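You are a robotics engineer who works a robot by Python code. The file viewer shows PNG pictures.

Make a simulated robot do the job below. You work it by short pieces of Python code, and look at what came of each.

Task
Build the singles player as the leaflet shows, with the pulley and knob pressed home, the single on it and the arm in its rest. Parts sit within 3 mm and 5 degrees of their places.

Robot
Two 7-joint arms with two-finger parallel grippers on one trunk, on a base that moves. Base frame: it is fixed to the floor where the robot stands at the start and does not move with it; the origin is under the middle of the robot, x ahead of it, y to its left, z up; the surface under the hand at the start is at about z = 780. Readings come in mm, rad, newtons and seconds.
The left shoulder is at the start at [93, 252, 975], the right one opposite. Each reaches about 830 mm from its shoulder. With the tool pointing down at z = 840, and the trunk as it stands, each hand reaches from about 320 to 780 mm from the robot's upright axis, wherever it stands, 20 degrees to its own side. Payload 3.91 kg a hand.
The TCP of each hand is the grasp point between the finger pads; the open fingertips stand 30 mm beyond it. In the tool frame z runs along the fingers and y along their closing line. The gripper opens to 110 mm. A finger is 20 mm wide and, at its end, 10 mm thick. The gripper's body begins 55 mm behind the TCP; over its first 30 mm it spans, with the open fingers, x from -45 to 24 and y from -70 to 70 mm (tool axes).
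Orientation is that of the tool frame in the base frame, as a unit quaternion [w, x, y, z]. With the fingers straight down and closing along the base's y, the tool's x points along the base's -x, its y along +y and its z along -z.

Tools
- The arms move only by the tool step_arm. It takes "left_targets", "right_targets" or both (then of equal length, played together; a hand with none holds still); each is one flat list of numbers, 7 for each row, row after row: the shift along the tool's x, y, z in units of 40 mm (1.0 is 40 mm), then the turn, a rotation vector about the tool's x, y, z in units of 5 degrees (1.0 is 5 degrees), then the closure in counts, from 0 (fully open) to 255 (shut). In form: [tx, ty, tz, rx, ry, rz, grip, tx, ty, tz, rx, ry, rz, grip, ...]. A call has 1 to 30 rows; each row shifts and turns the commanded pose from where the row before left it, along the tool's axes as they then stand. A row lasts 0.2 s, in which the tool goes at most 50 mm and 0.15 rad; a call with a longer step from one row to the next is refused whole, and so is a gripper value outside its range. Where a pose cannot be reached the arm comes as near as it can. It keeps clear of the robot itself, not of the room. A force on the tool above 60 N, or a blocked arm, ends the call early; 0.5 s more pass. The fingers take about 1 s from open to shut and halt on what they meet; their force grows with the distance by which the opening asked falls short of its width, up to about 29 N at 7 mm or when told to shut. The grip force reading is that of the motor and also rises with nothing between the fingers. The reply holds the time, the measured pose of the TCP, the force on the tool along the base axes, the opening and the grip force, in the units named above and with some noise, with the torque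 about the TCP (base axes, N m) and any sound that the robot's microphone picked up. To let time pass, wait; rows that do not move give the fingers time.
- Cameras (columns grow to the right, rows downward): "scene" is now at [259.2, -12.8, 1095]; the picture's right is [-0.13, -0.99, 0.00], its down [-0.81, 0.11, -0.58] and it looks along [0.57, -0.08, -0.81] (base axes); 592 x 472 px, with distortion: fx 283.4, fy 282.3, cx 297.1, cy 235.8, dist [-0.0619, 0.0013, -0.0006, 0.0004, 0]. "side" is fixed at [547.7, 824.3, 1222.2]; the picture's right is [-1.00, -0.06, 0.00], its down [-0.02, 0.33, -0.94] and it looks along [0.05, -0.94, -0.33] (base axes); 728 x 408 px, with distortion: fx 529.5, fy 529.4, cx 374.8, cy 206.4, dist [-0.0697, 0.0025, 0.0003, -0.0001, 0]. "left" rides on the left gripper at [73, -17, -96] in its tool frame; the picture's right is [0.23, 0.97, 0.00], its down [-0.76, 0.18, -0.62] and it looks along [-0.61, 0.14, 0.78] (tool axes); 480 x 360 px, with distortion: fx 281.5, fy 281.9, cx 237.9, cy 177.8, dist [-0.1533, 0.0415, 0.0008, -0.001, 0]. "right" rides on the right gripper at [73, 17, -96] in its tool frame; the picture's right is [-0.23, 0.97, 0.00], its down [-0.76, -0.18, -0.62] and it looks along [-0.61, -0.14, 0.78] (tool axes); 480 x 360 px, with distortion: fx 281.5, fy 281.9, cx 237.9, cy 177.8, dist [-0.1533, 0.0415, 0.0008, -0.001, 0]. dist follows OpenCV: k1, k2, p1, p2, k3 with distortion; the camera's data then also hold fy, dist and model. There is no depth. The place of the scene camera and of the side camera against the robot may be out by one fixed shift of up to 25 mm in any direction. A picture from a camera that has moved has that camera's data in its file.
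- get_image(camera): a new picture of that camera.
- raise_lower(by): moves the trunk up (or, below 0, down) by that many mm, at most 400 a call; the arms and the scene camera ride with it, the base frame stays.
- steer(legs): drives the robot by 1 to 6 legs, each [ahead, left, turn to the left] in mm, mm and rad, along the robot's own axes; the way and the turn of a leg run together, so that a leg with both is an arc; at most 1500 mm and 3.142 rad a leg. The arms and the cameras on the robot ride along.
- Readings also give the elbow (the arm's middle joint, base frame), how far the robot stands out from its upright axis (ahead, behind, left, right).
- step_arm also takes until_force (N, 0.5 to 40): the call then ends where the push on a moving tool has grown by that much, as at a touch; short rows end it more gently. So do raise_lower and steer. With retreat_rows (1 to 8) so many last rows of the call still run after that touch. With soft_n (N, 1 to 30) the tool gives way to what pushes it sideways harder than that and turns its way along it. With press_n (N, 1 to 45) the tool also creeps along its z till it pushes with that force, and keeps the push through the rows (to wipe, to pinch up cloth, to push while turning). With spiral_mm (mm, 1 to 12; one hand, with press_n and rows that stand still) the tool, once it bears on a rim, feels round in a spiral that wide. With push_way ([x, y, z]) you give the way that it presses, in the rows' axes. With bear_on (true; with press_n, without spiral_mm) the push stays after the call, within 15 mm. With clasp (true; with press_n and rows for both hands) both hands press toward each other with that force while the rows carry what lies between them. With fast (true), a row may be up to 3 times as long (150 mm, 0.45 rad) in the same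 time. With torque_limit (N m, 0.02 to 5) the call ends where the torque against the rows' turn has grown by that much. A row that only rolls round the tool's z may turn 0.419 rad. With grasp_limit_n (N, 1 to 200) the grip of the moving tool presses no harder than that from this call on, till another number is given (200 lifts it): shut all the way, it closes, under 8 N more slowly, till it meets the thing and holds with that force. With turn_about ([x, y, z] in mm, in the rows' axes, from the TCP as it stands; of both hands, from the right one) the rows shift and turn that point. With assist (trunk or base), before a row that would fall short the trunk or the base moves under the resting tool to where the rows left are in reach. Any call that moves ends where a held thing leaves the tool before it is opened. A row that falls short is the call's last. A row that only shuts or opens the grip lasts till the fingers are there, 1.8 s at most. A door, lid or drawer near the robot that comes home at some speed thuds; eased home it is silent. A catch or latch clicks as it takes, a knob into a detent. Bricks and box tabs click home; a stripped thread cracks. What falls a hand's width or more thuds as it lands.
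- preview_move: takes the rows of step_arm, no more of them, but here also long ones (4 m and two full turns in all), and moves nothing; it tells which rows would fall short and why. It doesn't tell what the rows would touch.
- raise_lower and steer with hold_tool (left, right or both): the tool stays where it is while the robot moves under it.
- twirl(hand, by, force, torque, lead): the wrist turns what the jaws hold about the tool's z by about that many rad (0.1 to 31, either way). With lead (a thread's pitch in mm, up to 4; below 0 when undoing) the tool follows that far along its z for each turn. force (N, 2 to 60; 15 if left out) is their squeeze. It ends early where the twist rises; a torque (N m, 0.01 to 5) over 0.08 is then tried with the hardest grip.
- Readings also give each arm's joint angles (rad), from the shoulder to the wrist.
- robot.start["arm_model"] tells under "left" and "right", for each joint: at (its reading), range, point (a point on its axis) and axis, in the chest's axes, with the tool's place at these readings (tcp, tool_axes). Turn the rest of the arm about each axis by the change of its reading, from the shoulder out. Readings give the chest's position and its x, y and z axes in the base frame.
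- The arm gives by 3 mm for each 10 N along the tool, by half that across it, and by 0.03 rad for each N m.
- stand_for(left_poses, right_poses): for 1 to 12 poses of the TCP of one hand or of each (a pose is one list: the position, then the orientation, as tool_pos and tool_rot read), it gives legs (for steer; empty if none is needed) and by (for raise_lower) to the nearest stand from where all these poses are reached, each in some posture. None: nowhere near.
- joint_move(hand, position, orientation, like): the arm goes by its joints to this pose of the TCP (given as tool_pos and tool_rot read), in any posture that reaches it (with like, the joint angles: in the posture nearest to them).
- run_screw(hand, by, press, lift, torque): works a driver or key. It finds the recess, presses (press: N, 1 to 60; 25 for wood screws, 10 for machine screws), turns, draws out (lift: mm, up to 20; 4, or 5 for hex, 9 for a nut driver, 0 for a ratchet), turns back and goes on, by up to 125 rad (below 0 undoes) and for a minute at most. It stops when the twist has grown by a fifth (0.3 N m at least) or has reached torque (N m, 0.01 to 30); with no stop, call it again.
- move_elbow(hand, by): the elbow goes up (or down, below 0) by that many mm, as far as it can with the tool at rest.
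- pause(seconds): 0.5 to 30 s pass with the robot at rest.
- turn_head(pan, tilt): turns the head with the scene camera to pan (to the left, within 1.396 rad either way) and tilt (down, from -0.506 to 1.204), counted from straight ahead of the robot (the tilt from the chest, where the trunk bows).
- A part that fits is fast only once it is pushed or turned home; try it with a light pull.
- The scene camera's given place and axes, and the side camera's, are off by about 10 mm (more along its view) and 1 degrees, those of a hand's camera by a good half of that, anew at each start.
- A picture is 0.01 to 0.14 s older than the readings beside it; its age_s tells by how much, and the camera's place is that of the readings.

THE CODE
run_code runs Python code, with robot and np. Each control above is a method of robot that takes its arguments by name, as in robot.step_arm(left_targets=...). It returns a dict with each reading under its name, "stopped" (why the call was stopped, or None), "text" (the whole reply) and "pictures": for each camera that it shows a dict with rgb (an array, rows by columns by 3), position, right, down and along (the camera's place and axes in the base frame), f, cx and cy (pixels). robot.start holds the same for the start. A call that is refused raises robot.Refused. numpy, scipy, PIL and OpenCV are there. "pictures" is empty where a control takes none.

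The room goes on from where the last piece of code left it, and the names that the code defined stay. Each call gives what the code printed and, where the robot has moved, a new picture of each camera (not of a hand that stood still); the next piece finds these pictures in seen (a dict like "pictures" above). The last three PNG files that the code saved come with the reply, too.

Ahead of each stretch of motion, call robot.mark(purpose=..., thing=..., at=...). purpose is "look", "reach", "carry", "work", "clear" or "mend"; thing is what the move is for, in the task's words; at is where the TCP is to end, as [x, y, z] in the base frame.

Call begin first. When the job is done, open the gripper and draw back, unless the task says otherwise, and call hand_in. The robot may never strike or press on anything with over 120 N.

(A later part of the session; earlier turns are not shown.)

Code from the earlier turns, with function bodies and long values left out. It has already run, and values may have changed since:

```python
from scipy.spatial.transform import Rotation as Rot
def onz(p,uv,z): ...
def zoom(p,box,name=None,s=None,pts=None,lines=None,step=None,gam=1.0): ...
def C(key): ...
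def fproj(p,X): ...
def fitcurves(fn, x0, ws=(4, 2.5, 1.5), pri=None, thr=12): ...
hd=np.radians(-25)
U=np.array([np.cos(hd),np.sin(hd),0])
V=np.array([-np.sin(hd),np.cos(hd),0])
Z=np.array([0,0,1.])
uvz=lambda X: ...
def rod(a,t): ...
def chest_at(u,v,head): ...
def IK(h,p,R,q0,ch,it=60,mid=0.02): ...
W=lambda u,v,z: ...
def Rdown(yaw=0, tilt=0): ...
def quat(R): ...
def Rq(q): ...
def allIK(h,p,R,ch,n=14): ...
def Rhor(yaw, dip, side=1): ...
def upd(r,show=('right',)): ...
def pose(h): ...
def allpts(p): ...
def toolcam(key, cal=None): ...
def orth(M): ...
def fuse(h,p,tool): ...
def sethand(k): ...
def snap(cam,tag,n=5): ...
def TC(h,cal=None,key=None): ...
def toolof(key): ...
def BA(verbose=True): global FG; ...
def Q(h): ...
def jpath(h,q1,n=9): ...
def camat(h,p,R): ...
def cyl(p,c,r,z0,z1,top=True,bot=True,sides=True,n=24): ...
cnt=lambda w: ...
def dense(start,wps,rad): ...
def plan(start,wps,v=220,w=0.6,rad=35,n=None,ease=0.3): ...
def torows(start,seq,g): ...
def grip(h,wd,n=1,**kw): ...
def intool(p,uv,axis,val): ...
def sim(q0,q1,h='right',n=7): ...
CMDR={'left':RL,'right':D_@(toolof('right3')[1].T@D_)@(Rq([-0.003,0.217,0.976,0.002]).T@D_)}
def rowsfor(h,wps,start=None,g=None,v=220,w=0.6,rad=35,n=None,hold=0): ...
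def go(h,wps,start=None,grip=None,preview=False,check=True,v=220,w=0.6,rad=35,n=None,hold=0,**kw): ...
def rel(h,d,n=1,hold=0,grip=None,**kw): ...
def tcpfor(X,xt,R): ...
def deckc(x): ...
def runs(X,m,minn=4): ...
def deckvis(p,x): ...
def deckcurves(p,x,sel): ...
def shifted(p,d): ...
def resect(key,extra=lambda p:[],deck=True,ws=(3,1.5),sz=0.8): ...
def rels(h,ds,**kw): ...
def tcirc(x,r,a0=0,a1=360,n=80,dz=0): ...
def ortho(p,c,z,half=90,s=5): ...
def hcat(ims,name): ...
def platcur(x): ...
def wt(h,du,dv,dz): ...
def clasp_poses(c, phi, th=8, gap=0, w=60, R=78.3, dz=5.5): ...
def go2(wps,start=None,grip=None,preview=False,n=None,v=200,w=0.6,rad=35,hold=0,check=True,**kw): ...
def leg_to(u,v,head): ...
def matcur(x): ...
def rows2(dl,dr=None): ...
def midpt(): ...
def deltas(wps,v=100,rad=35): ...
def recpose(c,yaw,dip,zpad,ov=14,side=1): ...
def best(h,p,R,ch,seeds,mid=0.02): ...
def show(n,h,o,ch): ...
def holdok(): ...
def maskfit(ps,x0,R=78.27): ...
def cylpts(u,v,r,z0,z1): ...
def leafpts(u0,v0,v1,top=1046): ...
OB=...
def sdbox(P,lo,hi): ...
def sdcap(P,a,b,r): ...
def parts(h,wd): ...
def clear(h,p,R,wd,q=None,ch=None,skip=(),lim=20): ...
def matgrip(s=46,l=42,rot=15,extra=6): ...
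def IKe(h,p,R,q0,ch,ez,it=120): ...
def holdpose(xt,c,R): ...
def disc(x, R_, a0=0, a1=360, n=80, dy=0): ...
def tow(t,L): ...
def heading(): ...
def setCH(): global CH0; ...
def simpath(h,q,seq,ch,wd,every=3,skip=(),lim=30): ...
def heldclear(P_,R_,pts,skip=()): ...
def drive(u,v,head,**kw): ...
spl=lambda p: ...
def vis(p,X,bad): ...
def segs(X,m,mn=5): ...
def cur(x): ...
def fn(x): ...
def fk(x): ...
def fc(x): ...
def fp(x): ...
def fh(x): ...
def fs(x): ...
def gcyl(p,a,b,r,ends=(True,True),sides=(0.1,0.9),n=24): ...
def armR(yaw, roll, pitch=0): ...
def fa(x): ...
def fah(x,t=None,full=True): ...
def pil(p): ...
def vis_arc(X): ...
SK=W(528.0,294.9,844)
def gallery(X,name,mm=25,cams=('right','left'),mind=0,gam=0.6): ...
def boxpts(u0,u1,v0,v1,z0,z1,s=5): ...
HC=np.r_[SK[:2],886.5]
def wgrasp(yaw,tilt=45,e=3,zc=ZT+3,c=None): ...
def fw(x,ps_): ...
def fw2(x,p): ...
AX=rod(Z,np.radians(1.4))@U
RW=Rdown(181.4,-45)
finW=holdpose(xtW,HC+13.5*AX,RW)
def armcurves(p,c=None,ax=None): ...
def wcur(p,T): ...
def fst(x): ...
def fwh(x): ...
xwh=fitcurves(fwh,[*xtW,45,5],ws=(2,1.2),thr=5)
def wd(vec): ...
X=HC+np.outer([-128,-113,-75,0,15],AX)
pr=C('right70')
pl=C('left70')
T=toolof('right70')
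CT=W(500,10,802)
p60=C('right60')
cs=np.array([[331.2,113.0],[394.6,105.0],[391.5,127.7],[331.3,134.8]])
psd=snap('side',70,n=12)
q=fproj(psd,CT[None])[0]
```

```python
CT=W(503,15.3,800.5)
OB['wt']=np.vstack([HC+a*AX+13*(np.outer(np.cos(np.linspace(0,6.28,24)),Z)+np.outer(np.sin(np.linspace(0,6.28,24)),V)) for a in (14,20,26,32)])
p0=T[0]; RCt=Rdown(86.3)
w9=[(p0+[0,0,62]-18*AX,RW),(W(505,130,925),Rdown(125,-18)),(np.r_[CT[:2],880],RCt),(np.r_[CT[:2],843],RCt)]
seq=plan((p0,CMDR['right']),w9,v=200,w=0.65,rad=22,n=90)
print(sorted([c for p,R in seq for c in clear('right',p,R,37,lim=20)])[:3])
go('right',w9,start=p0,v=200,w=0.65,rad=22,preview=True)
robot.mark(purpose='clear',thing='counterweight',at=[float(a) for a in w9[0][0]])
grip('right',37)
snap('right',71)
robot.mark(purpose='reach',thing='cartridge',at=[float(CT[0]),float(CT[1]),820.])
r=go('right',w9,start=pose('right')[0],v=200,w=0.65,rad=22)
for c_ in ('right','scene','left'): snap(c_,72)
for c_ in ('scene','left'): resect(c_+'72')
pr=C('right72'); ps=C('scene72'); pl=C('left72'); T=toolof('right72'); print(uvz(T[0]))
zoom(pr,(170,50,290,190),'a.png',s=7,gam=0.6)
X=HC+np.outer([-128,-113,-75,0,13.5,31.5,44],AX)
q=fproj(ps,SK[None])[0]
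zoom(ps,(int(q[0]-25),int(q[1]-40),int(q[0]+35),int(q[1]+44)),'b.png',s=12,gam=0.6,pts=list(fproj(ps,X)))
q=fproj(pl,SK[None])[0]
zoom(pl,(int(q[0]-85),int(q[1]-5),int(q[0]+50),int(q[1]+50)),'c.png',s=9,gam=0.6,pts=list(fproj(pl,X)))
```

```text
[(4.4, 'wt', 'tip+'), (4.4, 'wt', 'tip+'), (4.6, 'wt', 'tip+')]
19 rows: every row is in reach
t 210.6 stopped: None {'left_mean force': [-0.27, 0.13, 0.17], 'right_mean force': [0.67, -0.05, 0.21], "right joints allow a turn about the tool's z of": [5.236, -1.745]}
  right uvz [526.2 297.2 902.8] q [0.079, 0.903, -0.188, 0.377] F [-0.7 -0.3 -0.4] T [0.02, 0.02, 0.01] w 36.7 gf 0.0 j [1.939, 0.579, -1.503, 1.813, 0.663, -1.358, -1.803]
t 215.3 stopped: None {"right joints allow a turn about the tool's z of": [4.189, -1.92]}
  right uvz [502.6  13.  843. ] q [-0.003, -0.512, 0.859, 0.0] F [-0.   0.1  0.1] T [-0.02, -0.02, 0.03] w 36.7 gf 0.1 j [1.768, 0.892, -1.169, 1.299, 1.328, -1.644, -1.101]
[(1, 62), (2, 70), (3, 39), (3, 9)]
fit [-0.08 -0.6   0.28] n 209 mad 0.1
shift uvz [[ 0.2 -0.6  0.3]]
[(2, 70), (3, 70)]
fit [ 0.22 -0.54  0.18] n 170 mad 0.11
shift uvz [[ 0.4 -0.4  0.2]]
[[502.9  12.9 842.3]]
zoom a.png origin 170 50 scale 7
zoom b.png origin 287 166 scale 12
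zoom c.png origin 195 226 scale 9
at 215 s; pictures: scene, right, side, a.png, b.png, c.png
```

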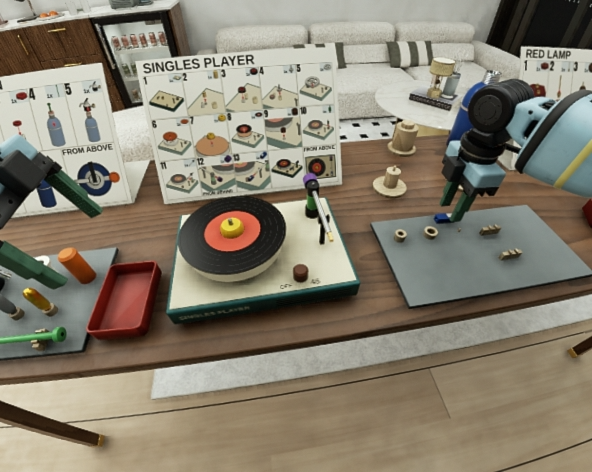

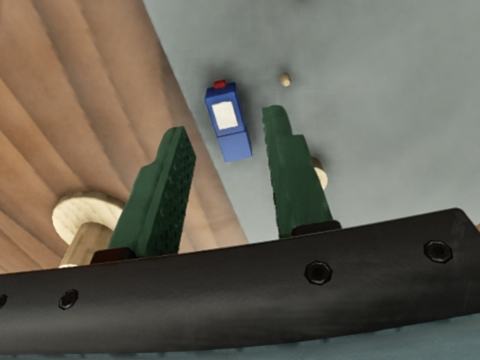

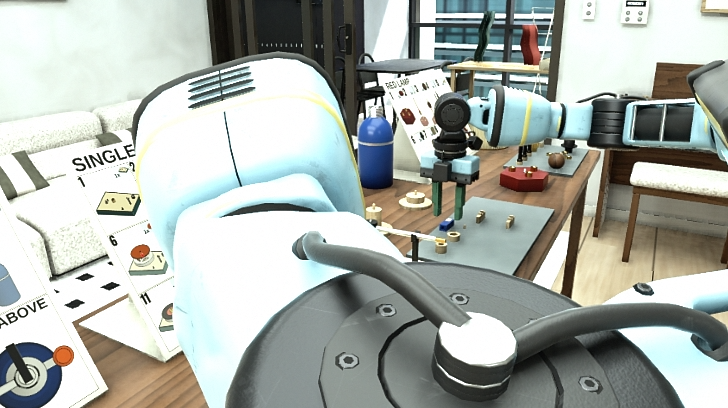

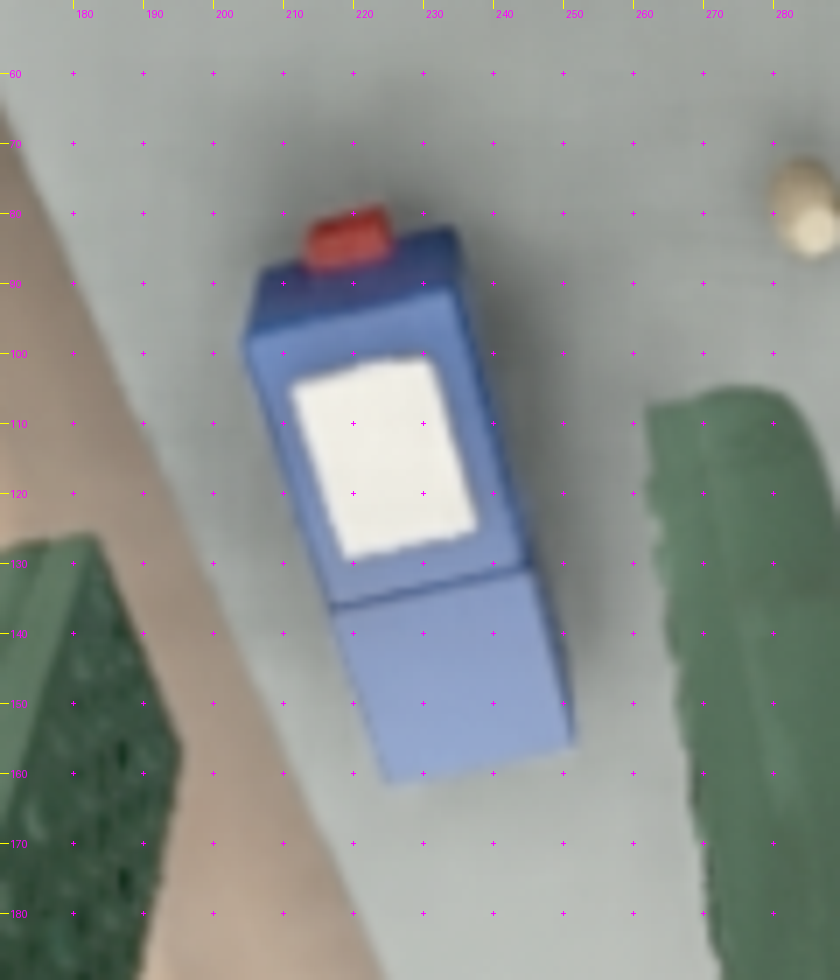

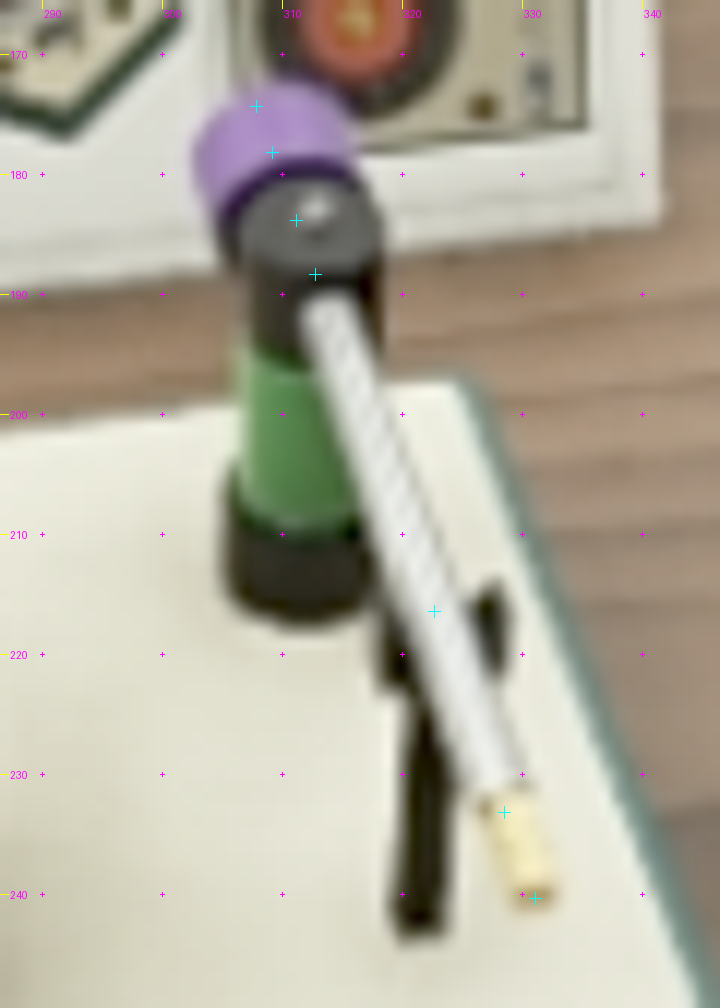

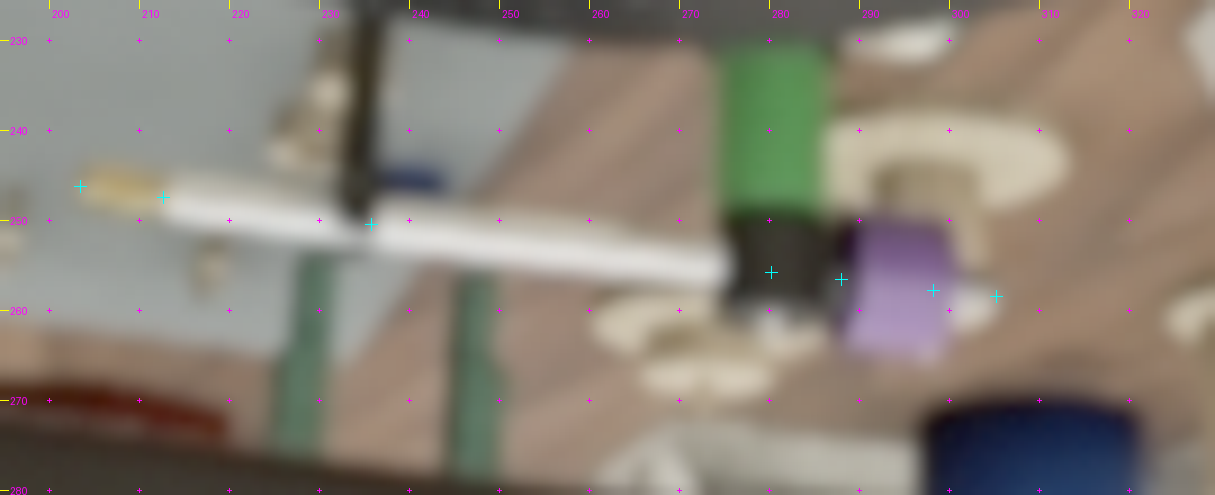

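```python
import itertools
def boxedges(p,c,R,h,m=0.12,n=14):
    c=np.array(c,float); h=np.array(h,float); loc=(p['position']-c)@R; out=[]
    for k in range(3):
        i,j=[a for a in range(3) if a!=k]
        for si,sj in itertools.product((-1,1),(-1,1)):
            if loc[i]*si>h[i] or loc[j]*sj>h[j]:
                L=np.zeros((n,3)); L[:,i]=si*h[i]; L[:,j]=sj*h[j]; L[:,k]=np.linspace(-1+m,1-m,n)*h[k]
                out.append(((k,si,sj),c+L@R.T))
    return out
Pc=[C(k) for k in ('right72','right60','right61','right31','right42')]
def fb(x,Ps=Pc):
    R=rod(Z,hd+np.radians(x[3])); o=[]
    for i,p in enumerate(Ps):
        c=np.array(x[:3])+(0 if i==0 else np.array(x[7+3*(i-1):10+3*(i-1)]))
        keep=KEEP[i]
        E=dict(boxedges(p,c,R,x[4:7])); o+=[(p,E[k]) for k in keep]
    return o
x0b=[*CT[:2],794.3,86.3,20,8,6.2]+[0]*12
KEEP=[[k for k,_ in boxedges(p,x0b[:3],rod(Z,hd+np.radians(86.3)),[21,10,7])] for p in Pc]
xcb=fitcurves(fb,x0b,ws=(2.5,1.5,1),pri=[(i,0,4) for i in range(7,19)],thr=5)
print(uvz(xcb[:3]),(xcb[:3]-T[0])@T[1])
zoom(pr,(190,70,270,170),'a.png',s=8,gam=0.6,lines=[fproj(p,l) for p,l in fb(xcb) if p is Pc[0]])
p42=Pc[4]; zoom(p42,(405,148,455,192),'b.png',s=20,gam=0.45,lines=[fproj(p,l) for p,l in fb(xcb) if p is p42])
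p52=C('right52'); zoom(p52,(420,0,480,70),'c.png',s=12,gam=1.2)
```

```text
fit [ 462.33 -198.14  795.4    86.78   19.79    7.71    6.68   -0.67   -0.53   -0.07    0.06    0.12    0.4    -0.47   -0.31    0.02    0.44   -0.12    0.04] n 662 mad 0.12
[[502.8  15.8 795.4]] [-3.17651936  0.14908858 46.92230788]
zoom a.png origin 190 70 scale 8
zoom b.png origin 405 148 scale 20
zoom c.png origin 420 0 scale 12
at 215 s; pictures: a.png, b.png, c.png
```

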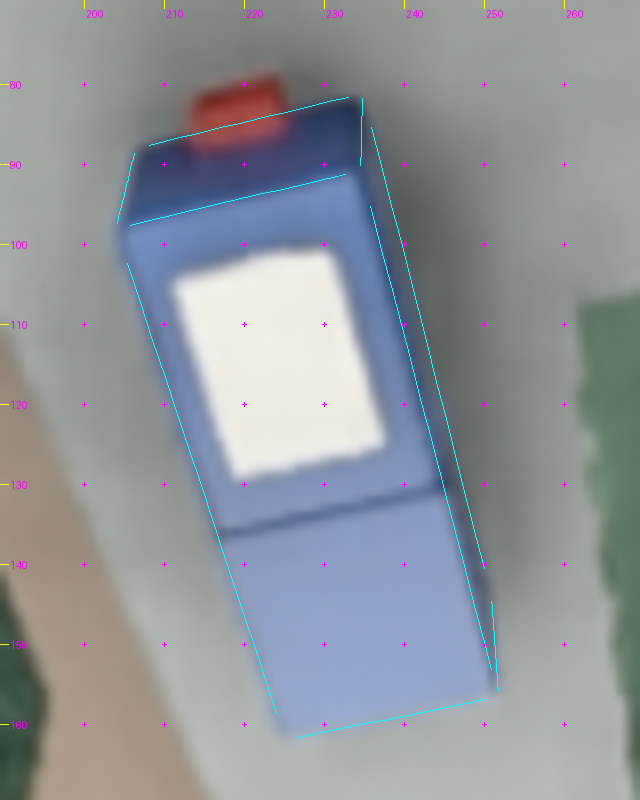

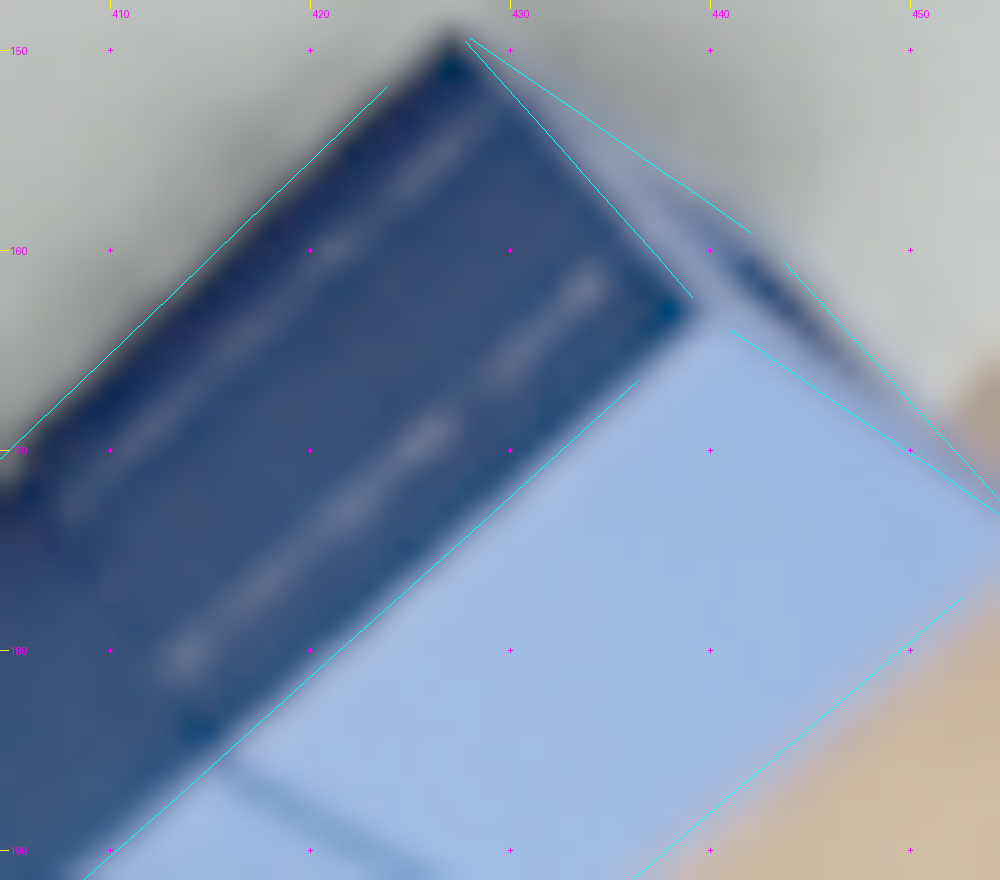

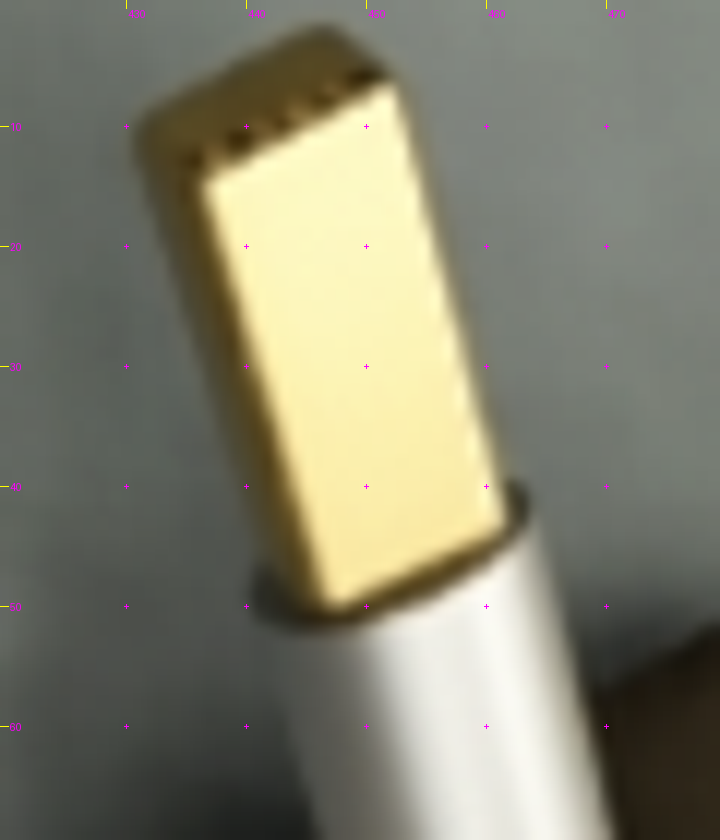

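```python
r=rels('right',[(-0.8,0.2,6),(-0.8,0.2,9),(-0.3,0,5.8)],until_force=4)
grip('right',0)
snap('right',73); T=toolof('right73'); t=TC('right',key='right73'); print(uvz(T[0]))
hC=xcb[4:7]
def fch(x):
    R=Rot.from_rotvec(np.radians([0,x[3],x[4]])).as_matrix(); E=dict(boxedges(t,x[:3],R,hC,m=0.2))
    return [(t,E[k]) for k in [(1,1,1),(1,1,-1),(1,-1,-1),(2,1,1),(2,1,-1)]]+[(t,E[(0,-1,-1)])]+[(t,np.array(x[:3])+np.c_[np.linspace(13,19,6),np.full(6,hC[1]),np.full(6,-hC[2])]@R.T)]
xch=fitcurves(fch,[*((xcb[:3]-T[0])@T[1]),0,0],ws=(3,2,1.2),thr=5,pri=[(3,0,0.3)])
print((xcb[:3]-T[0])@T[1])
zoom(t,(180,80,280,200),'a.png',s=8,gam=0.6,lines=[fproj(p,l) for p,l in fch(xch)])
```

```text
t 216.5 stopped: None {"right joints allow a turn about the tool's z of": [4.189, -1.92]}
  right uvz [502.4  15.6 821.7] q [-0.003, -0.512, 0.859, 0.0] F [ 0.6 -0.5  0.6] T [-0.02, 0.0, 0.02] w 36.7 gf 0.1 j [1.733, 0.883, -1.173, 1.292, 1.314, -1.606, -1.103]
t 217.0 stopped: None {'left_mean force': [0.26, 0.43, -0.16], 'right_mean force': [0.03, 0.1, 0.02], "right joints allow a turn about the tool's z of": [4.189, -1.92]}
  right uvz [502.4  15.4 821.6] q [-0.003, -0.512, 0.859, 0.0] F [-0.1 -0.4  1.1] T [0.0, -0.02, 0.01] w 15.5 gf 29.3 j [1.733, 0.883, -1.173, 1.29, 1.314, -1.606, -1.103]
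[[503.1  14.9 821.6]]
fit [-0.8   0.28 25.24 -0.   -0.17] n 79 mad 0.13
[-1.08538903  0.27227719 26.20635746]
zoom a.png origin 180 80 scale 8
at 217 s; pictures: scene, right, side, a.png
```

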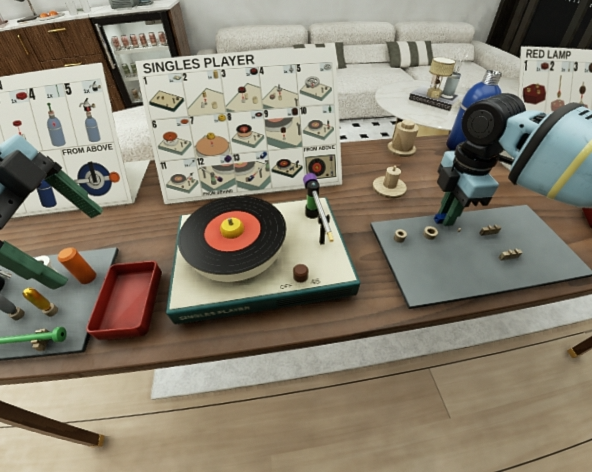

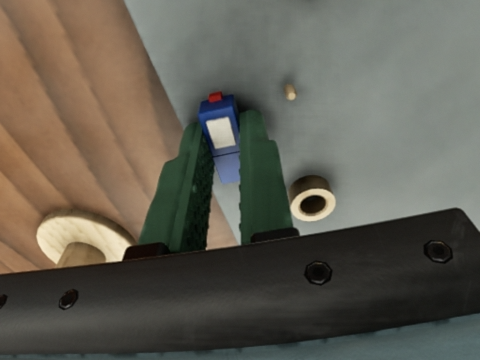

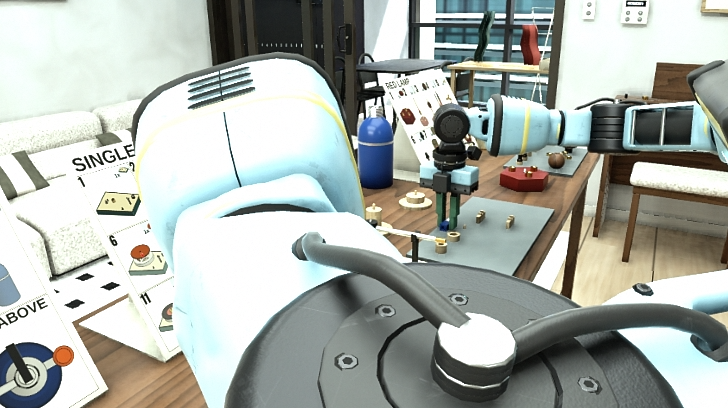

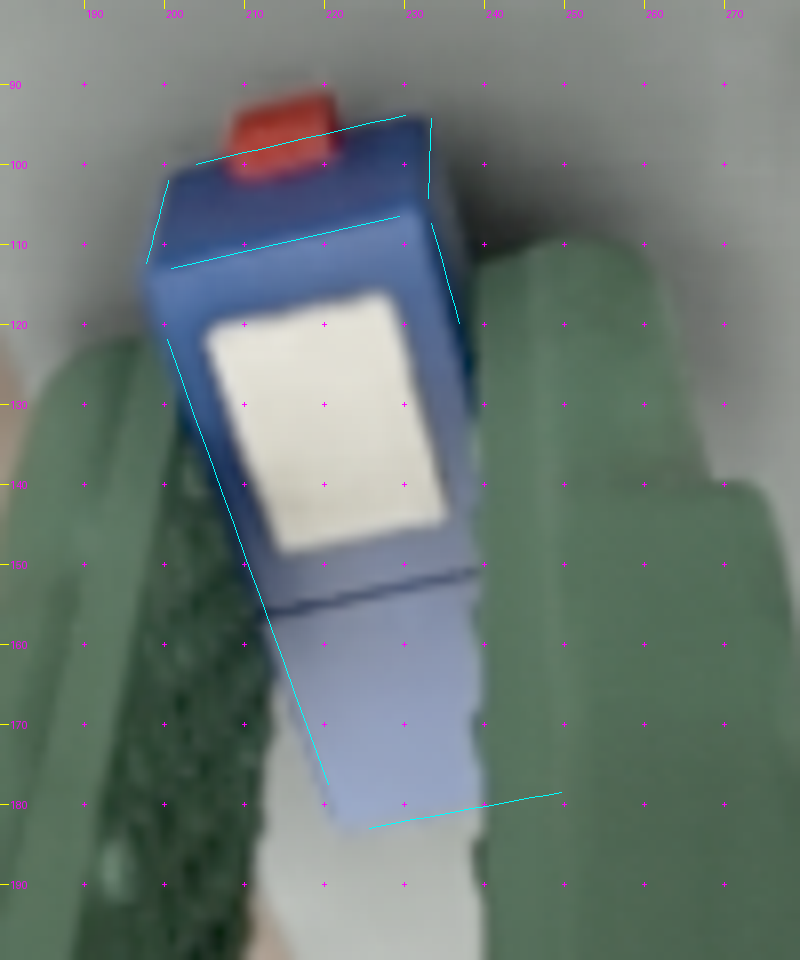

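```python
AX=rod(Z,np.radians(1.3))@U
xtC=np.array([-20.8,0.1,25.8]); RCp=Rdown(1.3)
hovC=holdpose(xtC,HC-135*AX,RCp); finC=holdpose(xtC,HC-113*AX,RCp)
w10=[(T[0]+[0,0,48],CMDR['right']),(W(385,190,915),Rdown(32)),(hovC[0]-14*AX+[0,0,3],RCp),hovC]
seq=plan((T[0],CMDR['right']),w10,v=190,w=0.6,rad=25,n=60)
cp=np.array([[a,b,c] for a in(-21,0,22) for b in(-8,8) for c in (19,33)],float)
print(sorted([c for p,R in seq[8:] for c in clear('right',p,R,16,skip=('cart',),lim=30)])[:2],min(heldclear(p,R,cp,skip=('cart',)) for p,R in seq[8:]))
robot.mark(purpose='carry',thing='cartridge',at=[float(a) for a in finC[0]])
r=go('right',w10,start=T[0],v=190,w=0.6,rad=25)
for c_ in ('right','scene','left'): snap(c_,74,n=8)
Traw=toolof('right74')
for c_ in ('right','scene','left'): resect(c_+'74')
pr=C('right74'); ps=C('scene74'); pl=C('left74'); T=toolof('right74'); print(uvz(T[0]),uvz(Traw[0]),uvz(hovC[0]))
RAX=rod(Z,hd+np.radians(1.3))
def plug(p,c=None): return [(p,l) for _,l in boxedges(p,HC-120.5*AX if c is None else c,RAX,[7.5,3,3],m=0)]
def cart(p,T): return [(p,l) for _,l in boxedges(p,tow(T,np.array([[-0.9,0.1,25.8]]))[0],T[1],hC,m=0)]
zoom(pr,(180,80,280,250),'a.png',s=6,gam=0.7,lines=[fproj(pr,l) for _,l in plug(pr)+cart(pr,T)])
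q=fproj(ps,(HC-135*AX)[None])[0]
zoom(ps,(int(q[0]-25),int(q[1]-30),int(q[0]+35),int(q[1]+40)),'b.png',s=12,gam=0.6,lines=[fproj(ps,l) for _,l in plug(ps)+cart(ps,T)])
q=fproj(pl,(HC-135*AX)[None])[0]
zoom(pl,(int(q[0]-35),int(q[1]-15),int(q[0]+40),int(q[1]+20)),'c.png',s=16,gam=0.6,lines=[fproj(pl,l) for _,l in plug(pl)+cart(pl,T)])
```

```text
[(13.6, 'tonearm', 'tip-'), (15.1, 'tonearm', 'tip-')] (8.1, 'tonearm')
t 220.7 stopped: None {"right joints allow a turn about the tool's z of": [1.571, -4.189]}
  right uvz [369.8 290.9 913.1] q [-0.003, 0.202, 0.979, -0.002] F [-0.2  0.9  0.4] T [0.03, -0.01, 0.02] w 15.5 gf 28.9 j [1.944, 0.585, -1.321, 1.908, 1.494, -1.77, 1.321]
[(1, 29), (1, 7), (2, 48)]
fit [-0.99  0.47 -0.21] n 114 mad 0.1
shift uvz [[-1.1  0.  -0.2]]
[(0, 14), (1, 11), (2, 14), (2, 48), (3, 39), (3, 10)]
fit [ 0.03 -0.44  0.31] n 153 mad 0.1
shift uvz [[ 0.2 -0.4  0.3]]
[(2, 14), (2, 49), (3, 70)]
fit [ 0.27 -0.35  0.08] n 163 mad 0.1
shift uvz [[ 0.4 -0.2  0.1]]
[[369.5 290.9 912.4]] [[370.6 290.9 912.6]] [[372.2 291.3 912.3]]
zoom a.png origin 180 80 scale 6
zoom b.png origin 307 214 scale 12
zoom c.png origin 164 230 scale 16
at 221 s; pictures: scene, right, side, a.png, b.png, c.png
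```

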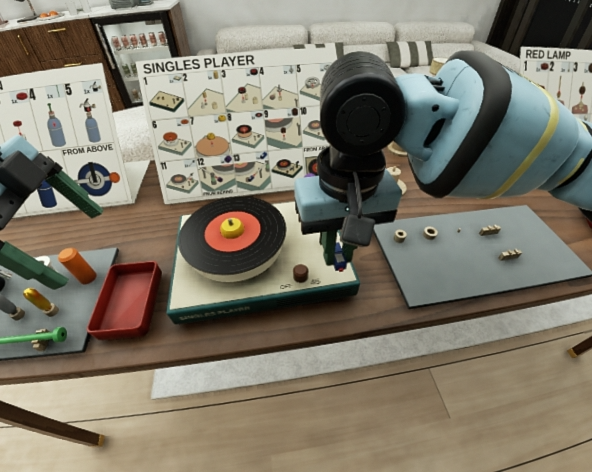

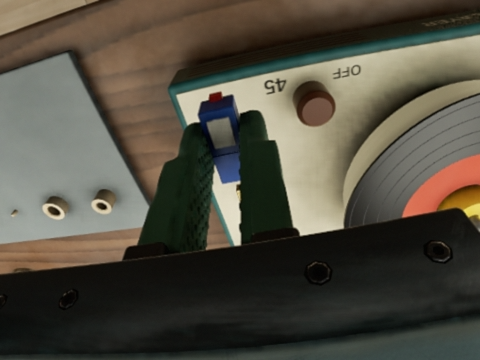

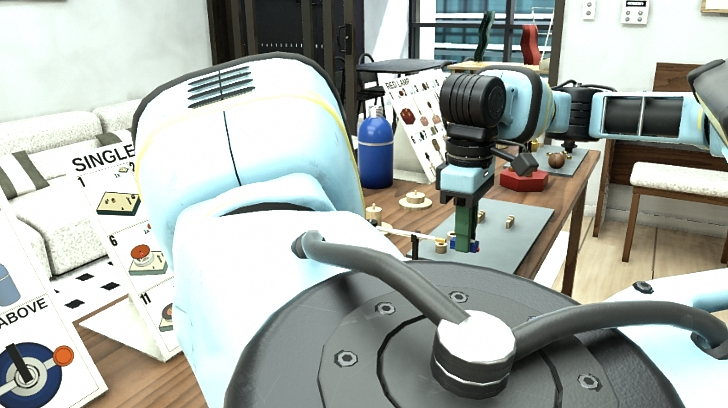

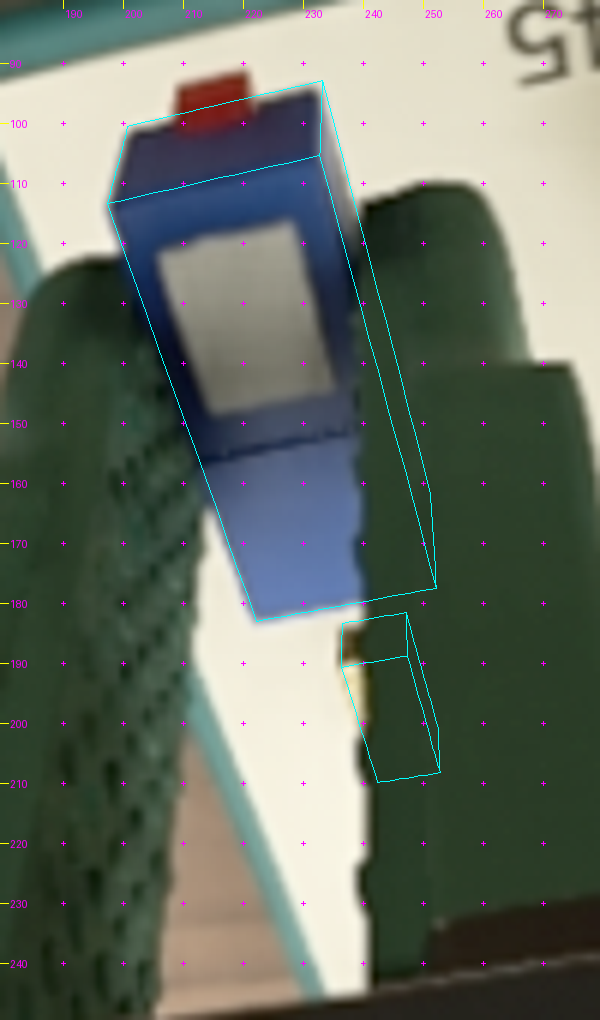

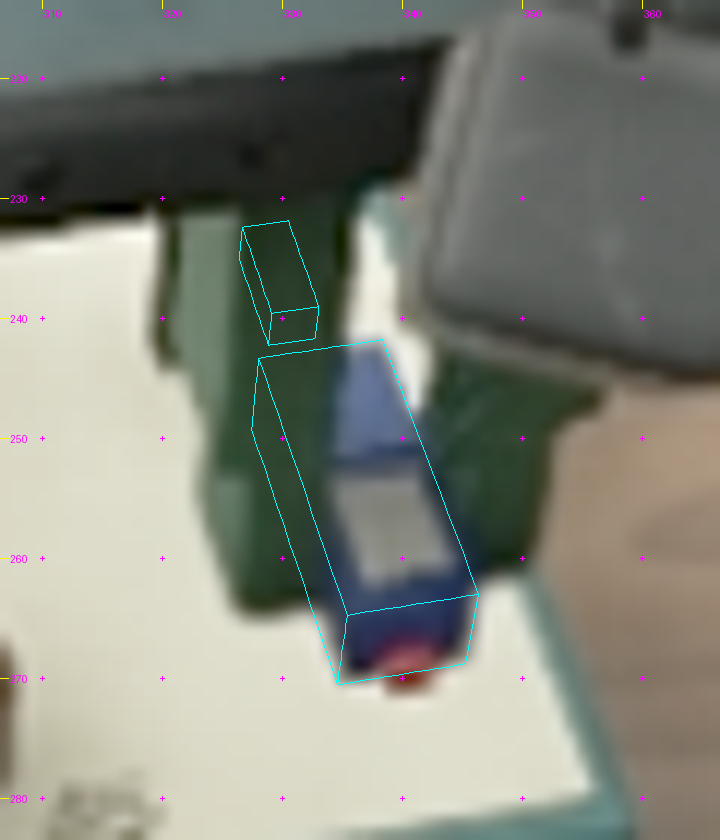

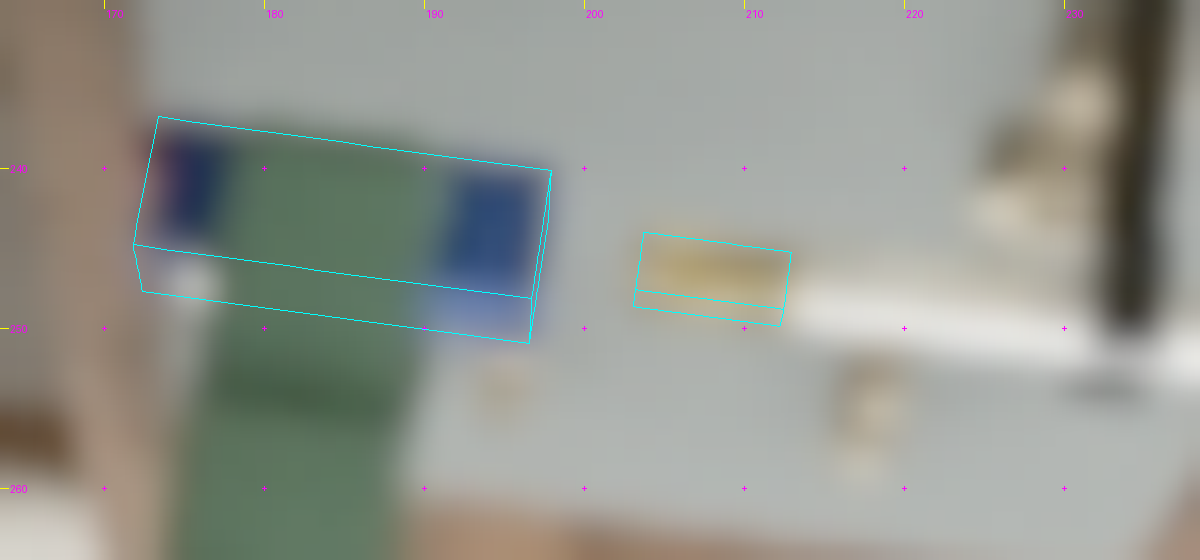

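```python
rgb=pl['rgb'].astype(float)
gld=(rgb[...,0]-rgb[...,2])[241:253,205:210].mean(1); print(gld.round(1)); w_=np.clip(gld-np.median(gld[[0,1,-1,-2]]),0,None); print('gold',(w_*np.arange(241,253)).sum()/w_.sum(), fproj(pl,(HC-121.5*AX)[None]))
print(rgb[236:254,193:196].mean(1).round(0))
print(fproj(pl,tow(T,np.array([[-16,7.8,32.5],[-16,7.8,19.1],[-16,-7.6,19.1]]))))
m=tow(T,xtC[None])[0]; print(uvz(m),uvz(HC-128*AX), np.degrees(uvz(-100*T[1][:,0])[0]/100), np.degrees(T[1][2,1]))
psd=snap('side',74,n=12); q=fproj(psd,(HC-135*AX)[None])[0]
zoom(psd,(int(q[0]-40),int(q[1]-18),int(q[0]+35),int(q[1]+18)),'a.png',s=16,gam=0.9,lines=[fproj(psd,l) for _,l in plug(psd)+cart(psd,T)+gcyl(psd,HC-113*AX,HC-50*AX,4,ends=(False,False))])
zoom(pr,(215,170,255,210),'b.png',s=22,gam=0.9,lines=[fproj(pr,l) for _,l in plug(pr)+cart(pr,T)])
p52=C('right52'); a=onz(p52,np.array([[436.2,14.3],[452.4,6.2],[461.7,43.0],[446.5,50.3]]),811); print(uvz(a))
```

```text
[-1.8  1.   9.4 24.8 43.4 58.8 62.4 51.6 32.6 15.   4.6  0.2]
gold 246.7331989247311 [[207.39141043 246.888277  ]]
[[118. 125. 120.]
 [118. 124. 121.]
 [112. 119. 118.]
 [ 91. 100. 106.]
 [ 58.  69.  85.]
 [ 29.  43.  68.]
 [ 18.  34.  66.]
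 [ 16.  34.  68.]
 [ 17.  35.  70.]
 [ 17.  35.  72.]
 [ 21.  39.  79.]
 [ 34.  53.  97.]
 [ 50.  71. 119.]
 [ 64.  83. 128.]
 [ 82.  94. 127.]
 [108. 112. 126.]
 [128. 127. 124.]
 [133. 128. 116.]]
[[195.04984521 239.75255737]
 [193.78060693 247.7989926 ]
 [193.72621127 250.5897612 ]]
[[390.2 291.5 886.6]] [[400.  292.  886.5]] [57.29577951  1.66157761 -0.17188734] -0.25609094209519817
zoom a.png origin 409 223 scale 16
zoom b.png origin 215 170 scale 22
[[345.6 -62.4 811. ]
 [346.4 -56.7 811. ]
 [361.2 -56.7 811. ]
 [360.4 -62.5 811. ]]
at 221 s; pictures: a.png, b.png
```

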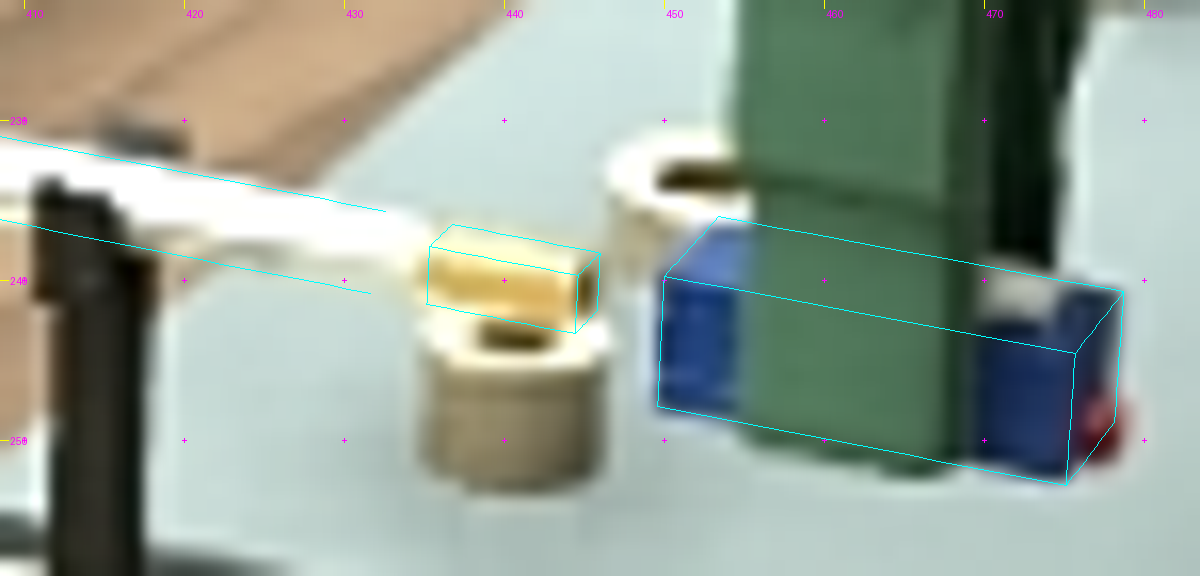

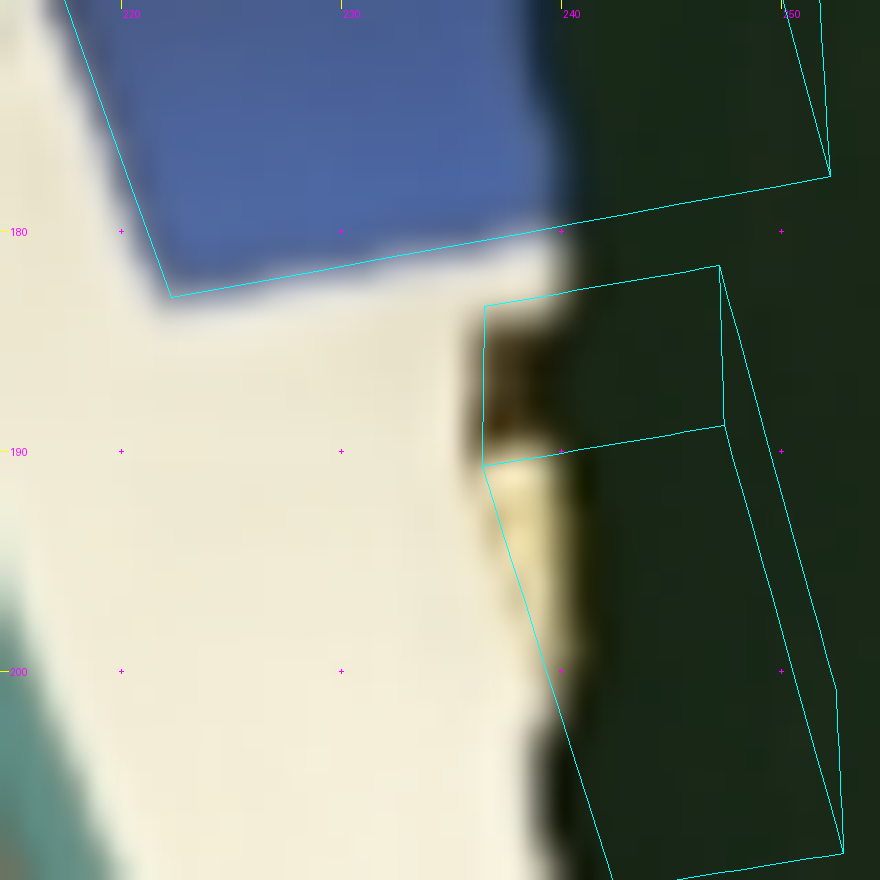

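```python
robot.mark(purpose='work',thing='cartridge',at=[float(a) for a in finC[0]])
r=rels('right',[wd(3*AX),wd(4*AX),wd(2.5*AX),wd(2.5*AX),wd(2.5*AX)],until_force=3.5)
def look(tag):
    global pr,ps,pl,psd,T
    for c_ in ('right','scene','left','side'): snap(c_,tag,n=8)
    for c_ in ('right','scene','left'): resect(c_+str(tag))
    pr,ps,pl,psd=[C(c_+str(tag)) for c_ in ('right','scene','left','side')]; T=toolof('right%s'%tag); print(uvz(T[0]),uvz(tow(T,xtC[None])))
    q=fproj(psd,(HC-135*AX)[None])[0]
    zoom(psd,(int(q[0]-45),int(q[1]-20),int(q[0]+30),int(q[1]+16)),'a.png',s=14,gam=0.9,lines=[fproj(psd,l) for _,l in plug(psd)])
    zoom(pr,(180,80,280,220),'b.png',s=6,gam=0.7,lines=[fproj(pr,l) for _,l in cart(pr,T)])
    q=fproj(pl,(HC-135*AX)[None])[0]
    zoom(pl,(int(q[0]-25),int(q[1]-18),int(q[0]+115),int(q[1]+25)),'c.png',s=9,gam=0.6,pts=list(fproj(pl,HC+np.outer([-128,-113,-75,0,13.5,31.5,44],AX))))
look(75)
```

```text
t 222.0 stopped: None {"right joints allow a turn about the tool's z of": [1.745, -4.189]}
  right uvz [384.9 291.4 912.9] q [-0.001, 0.201, 0.98, -0.002] F [-1.1 -0.8  1. ] T [0.02, -0.04, 0.04] w 15.5 gf 29.0 j [1.95, 0.569, -1.321, 1.85, 1.485, -1.77, 1.276]
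[(1, 29), (1, 12), (2, 47)]
fit [-0.49  0.09 -0.05] n 118 mad 0.09
shift uvz [[-0.5 -0.1 -0.1]]
[(1, 18), (2, 14), (2, 47), (3, 39), (3, 9)]
fit [ 0.03 -0.61  0.27] n 157 mad 0.1
shift uvz [[ 0.3 -0.5  0.3]]
[(2, 14), (2, 48), (3, 70)]
fit [ 0.2  -0.45  0.15] n 162 mad 0.1
shift uvz [[ 0.4 -0.3  0.1]]
[[384.7 291.1 912.8]] [[405.4 291.8 887. ]]
zoom a.png origin 404 221 scale 14
zoom b.png origin 180 80 scale 6
zoom c.png origin 174 227 scale 9
at 223 s; pictures: scene, right, side, a.png, b.png, c.png
```

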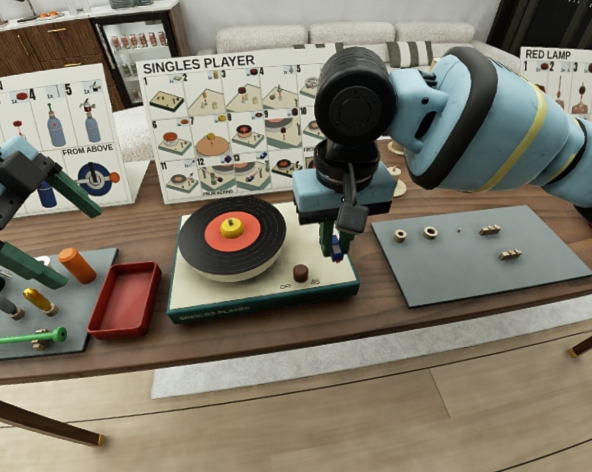

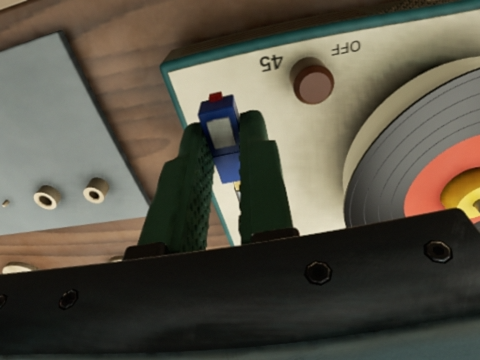

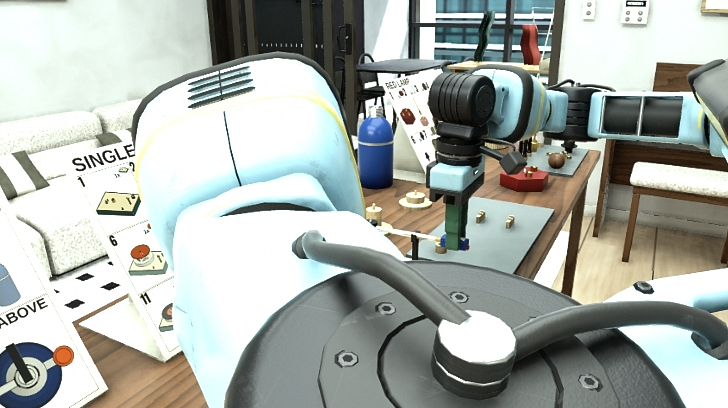

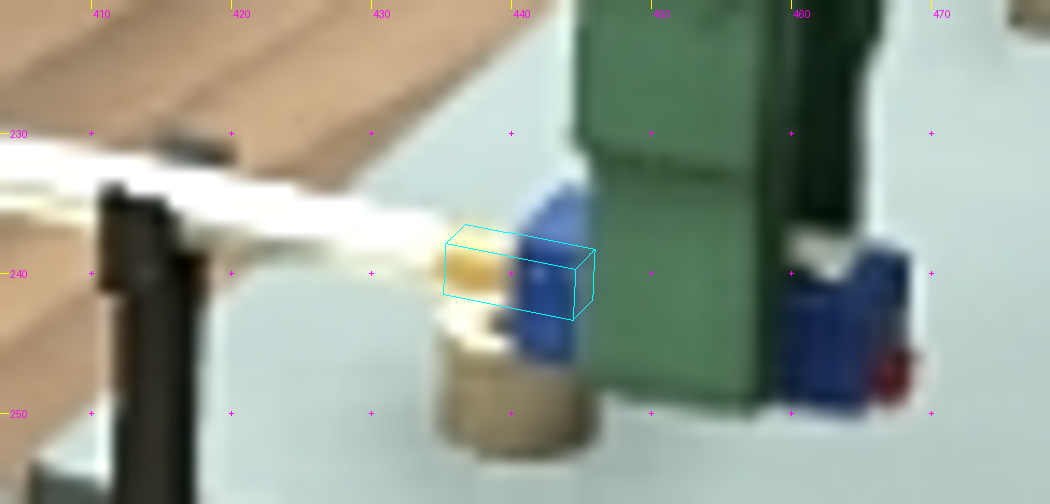

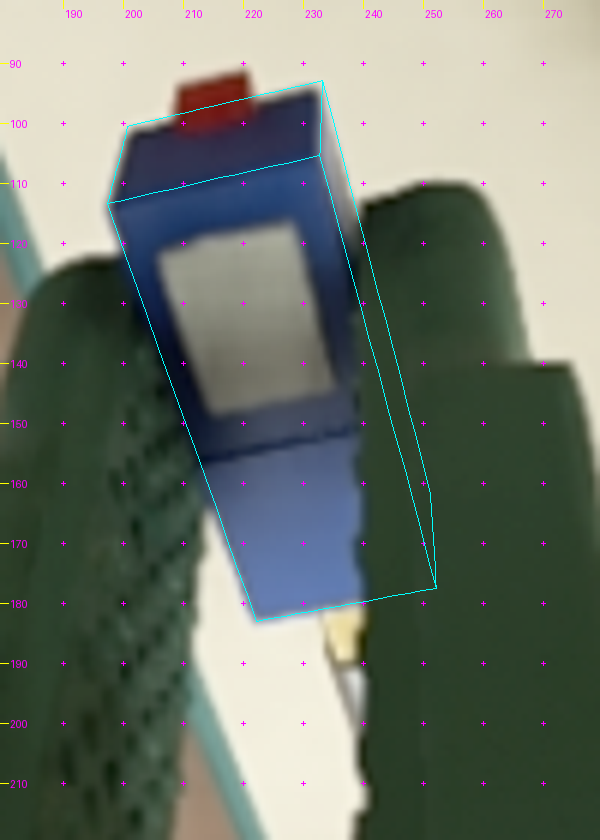

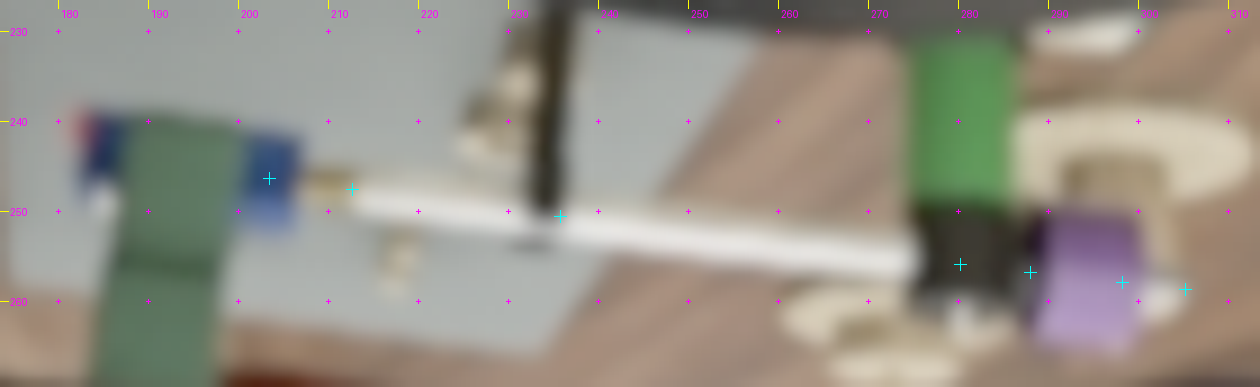

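```python
r=rels('right',[wd(2.5*AX-0.15*Z),wd(3*AX-0.15*Z),wd(2.5*AX),wd(2*AX),wd(1.2*AX),wd(0.8*AX),(0,0,0),(0,0,0)],until_force=4.5)
look(76)
```

```text
t 224.7 stopped: None {'left_mean force': [0.22, 0.19, -0.15], 'right_mean force': [-0.62, 0.57, -0.17], "right joints allow a turn about the tool's z of": [1.745, -4.189]}
  right uvz [398.1 292.4 913.3] q [-0.001, 0.201, 0.98, -0.002] F [-0.6 -0.6  0. ] T [0.0, -0.02, 0.0] w 15.5 gf 29.5 j [1.951, 0.555, -1.321, 1.801, 1.477, -1.766, 1.241]
[(1, 29), (1, 17), (2, 36)]
fit [-1.78  0.15 -0.06] n 110 mad 0.1
shift uvz [[-1.7 -0.6 -0.1]]
[(1, 5), (1, 22), (2, 14), (2, 48), (3, 39), (3, 10)]
fit [ 0.04 -0.58  0.32] n 167 mad 0.1
shift uvz [[ 0.3 -0.5  0.3]]
[(2, 14), (2, 49), (3, 70)]
fit [ 0.26 -0.49  0.15] n 163 mad 0.1
shift uvz [[ 0.4 -0.3  0.1]]
[[396.3 291.7 913. ]] [[417.  292.3 887.2]]
zoom a.png origin 404 221 scale 14
zoom b.png origin 180 80 scale 6
zoom c.png origin 174 227 scale 9
at 225 s; pictures: scene, right, side, a.png, b.png, c.png
```

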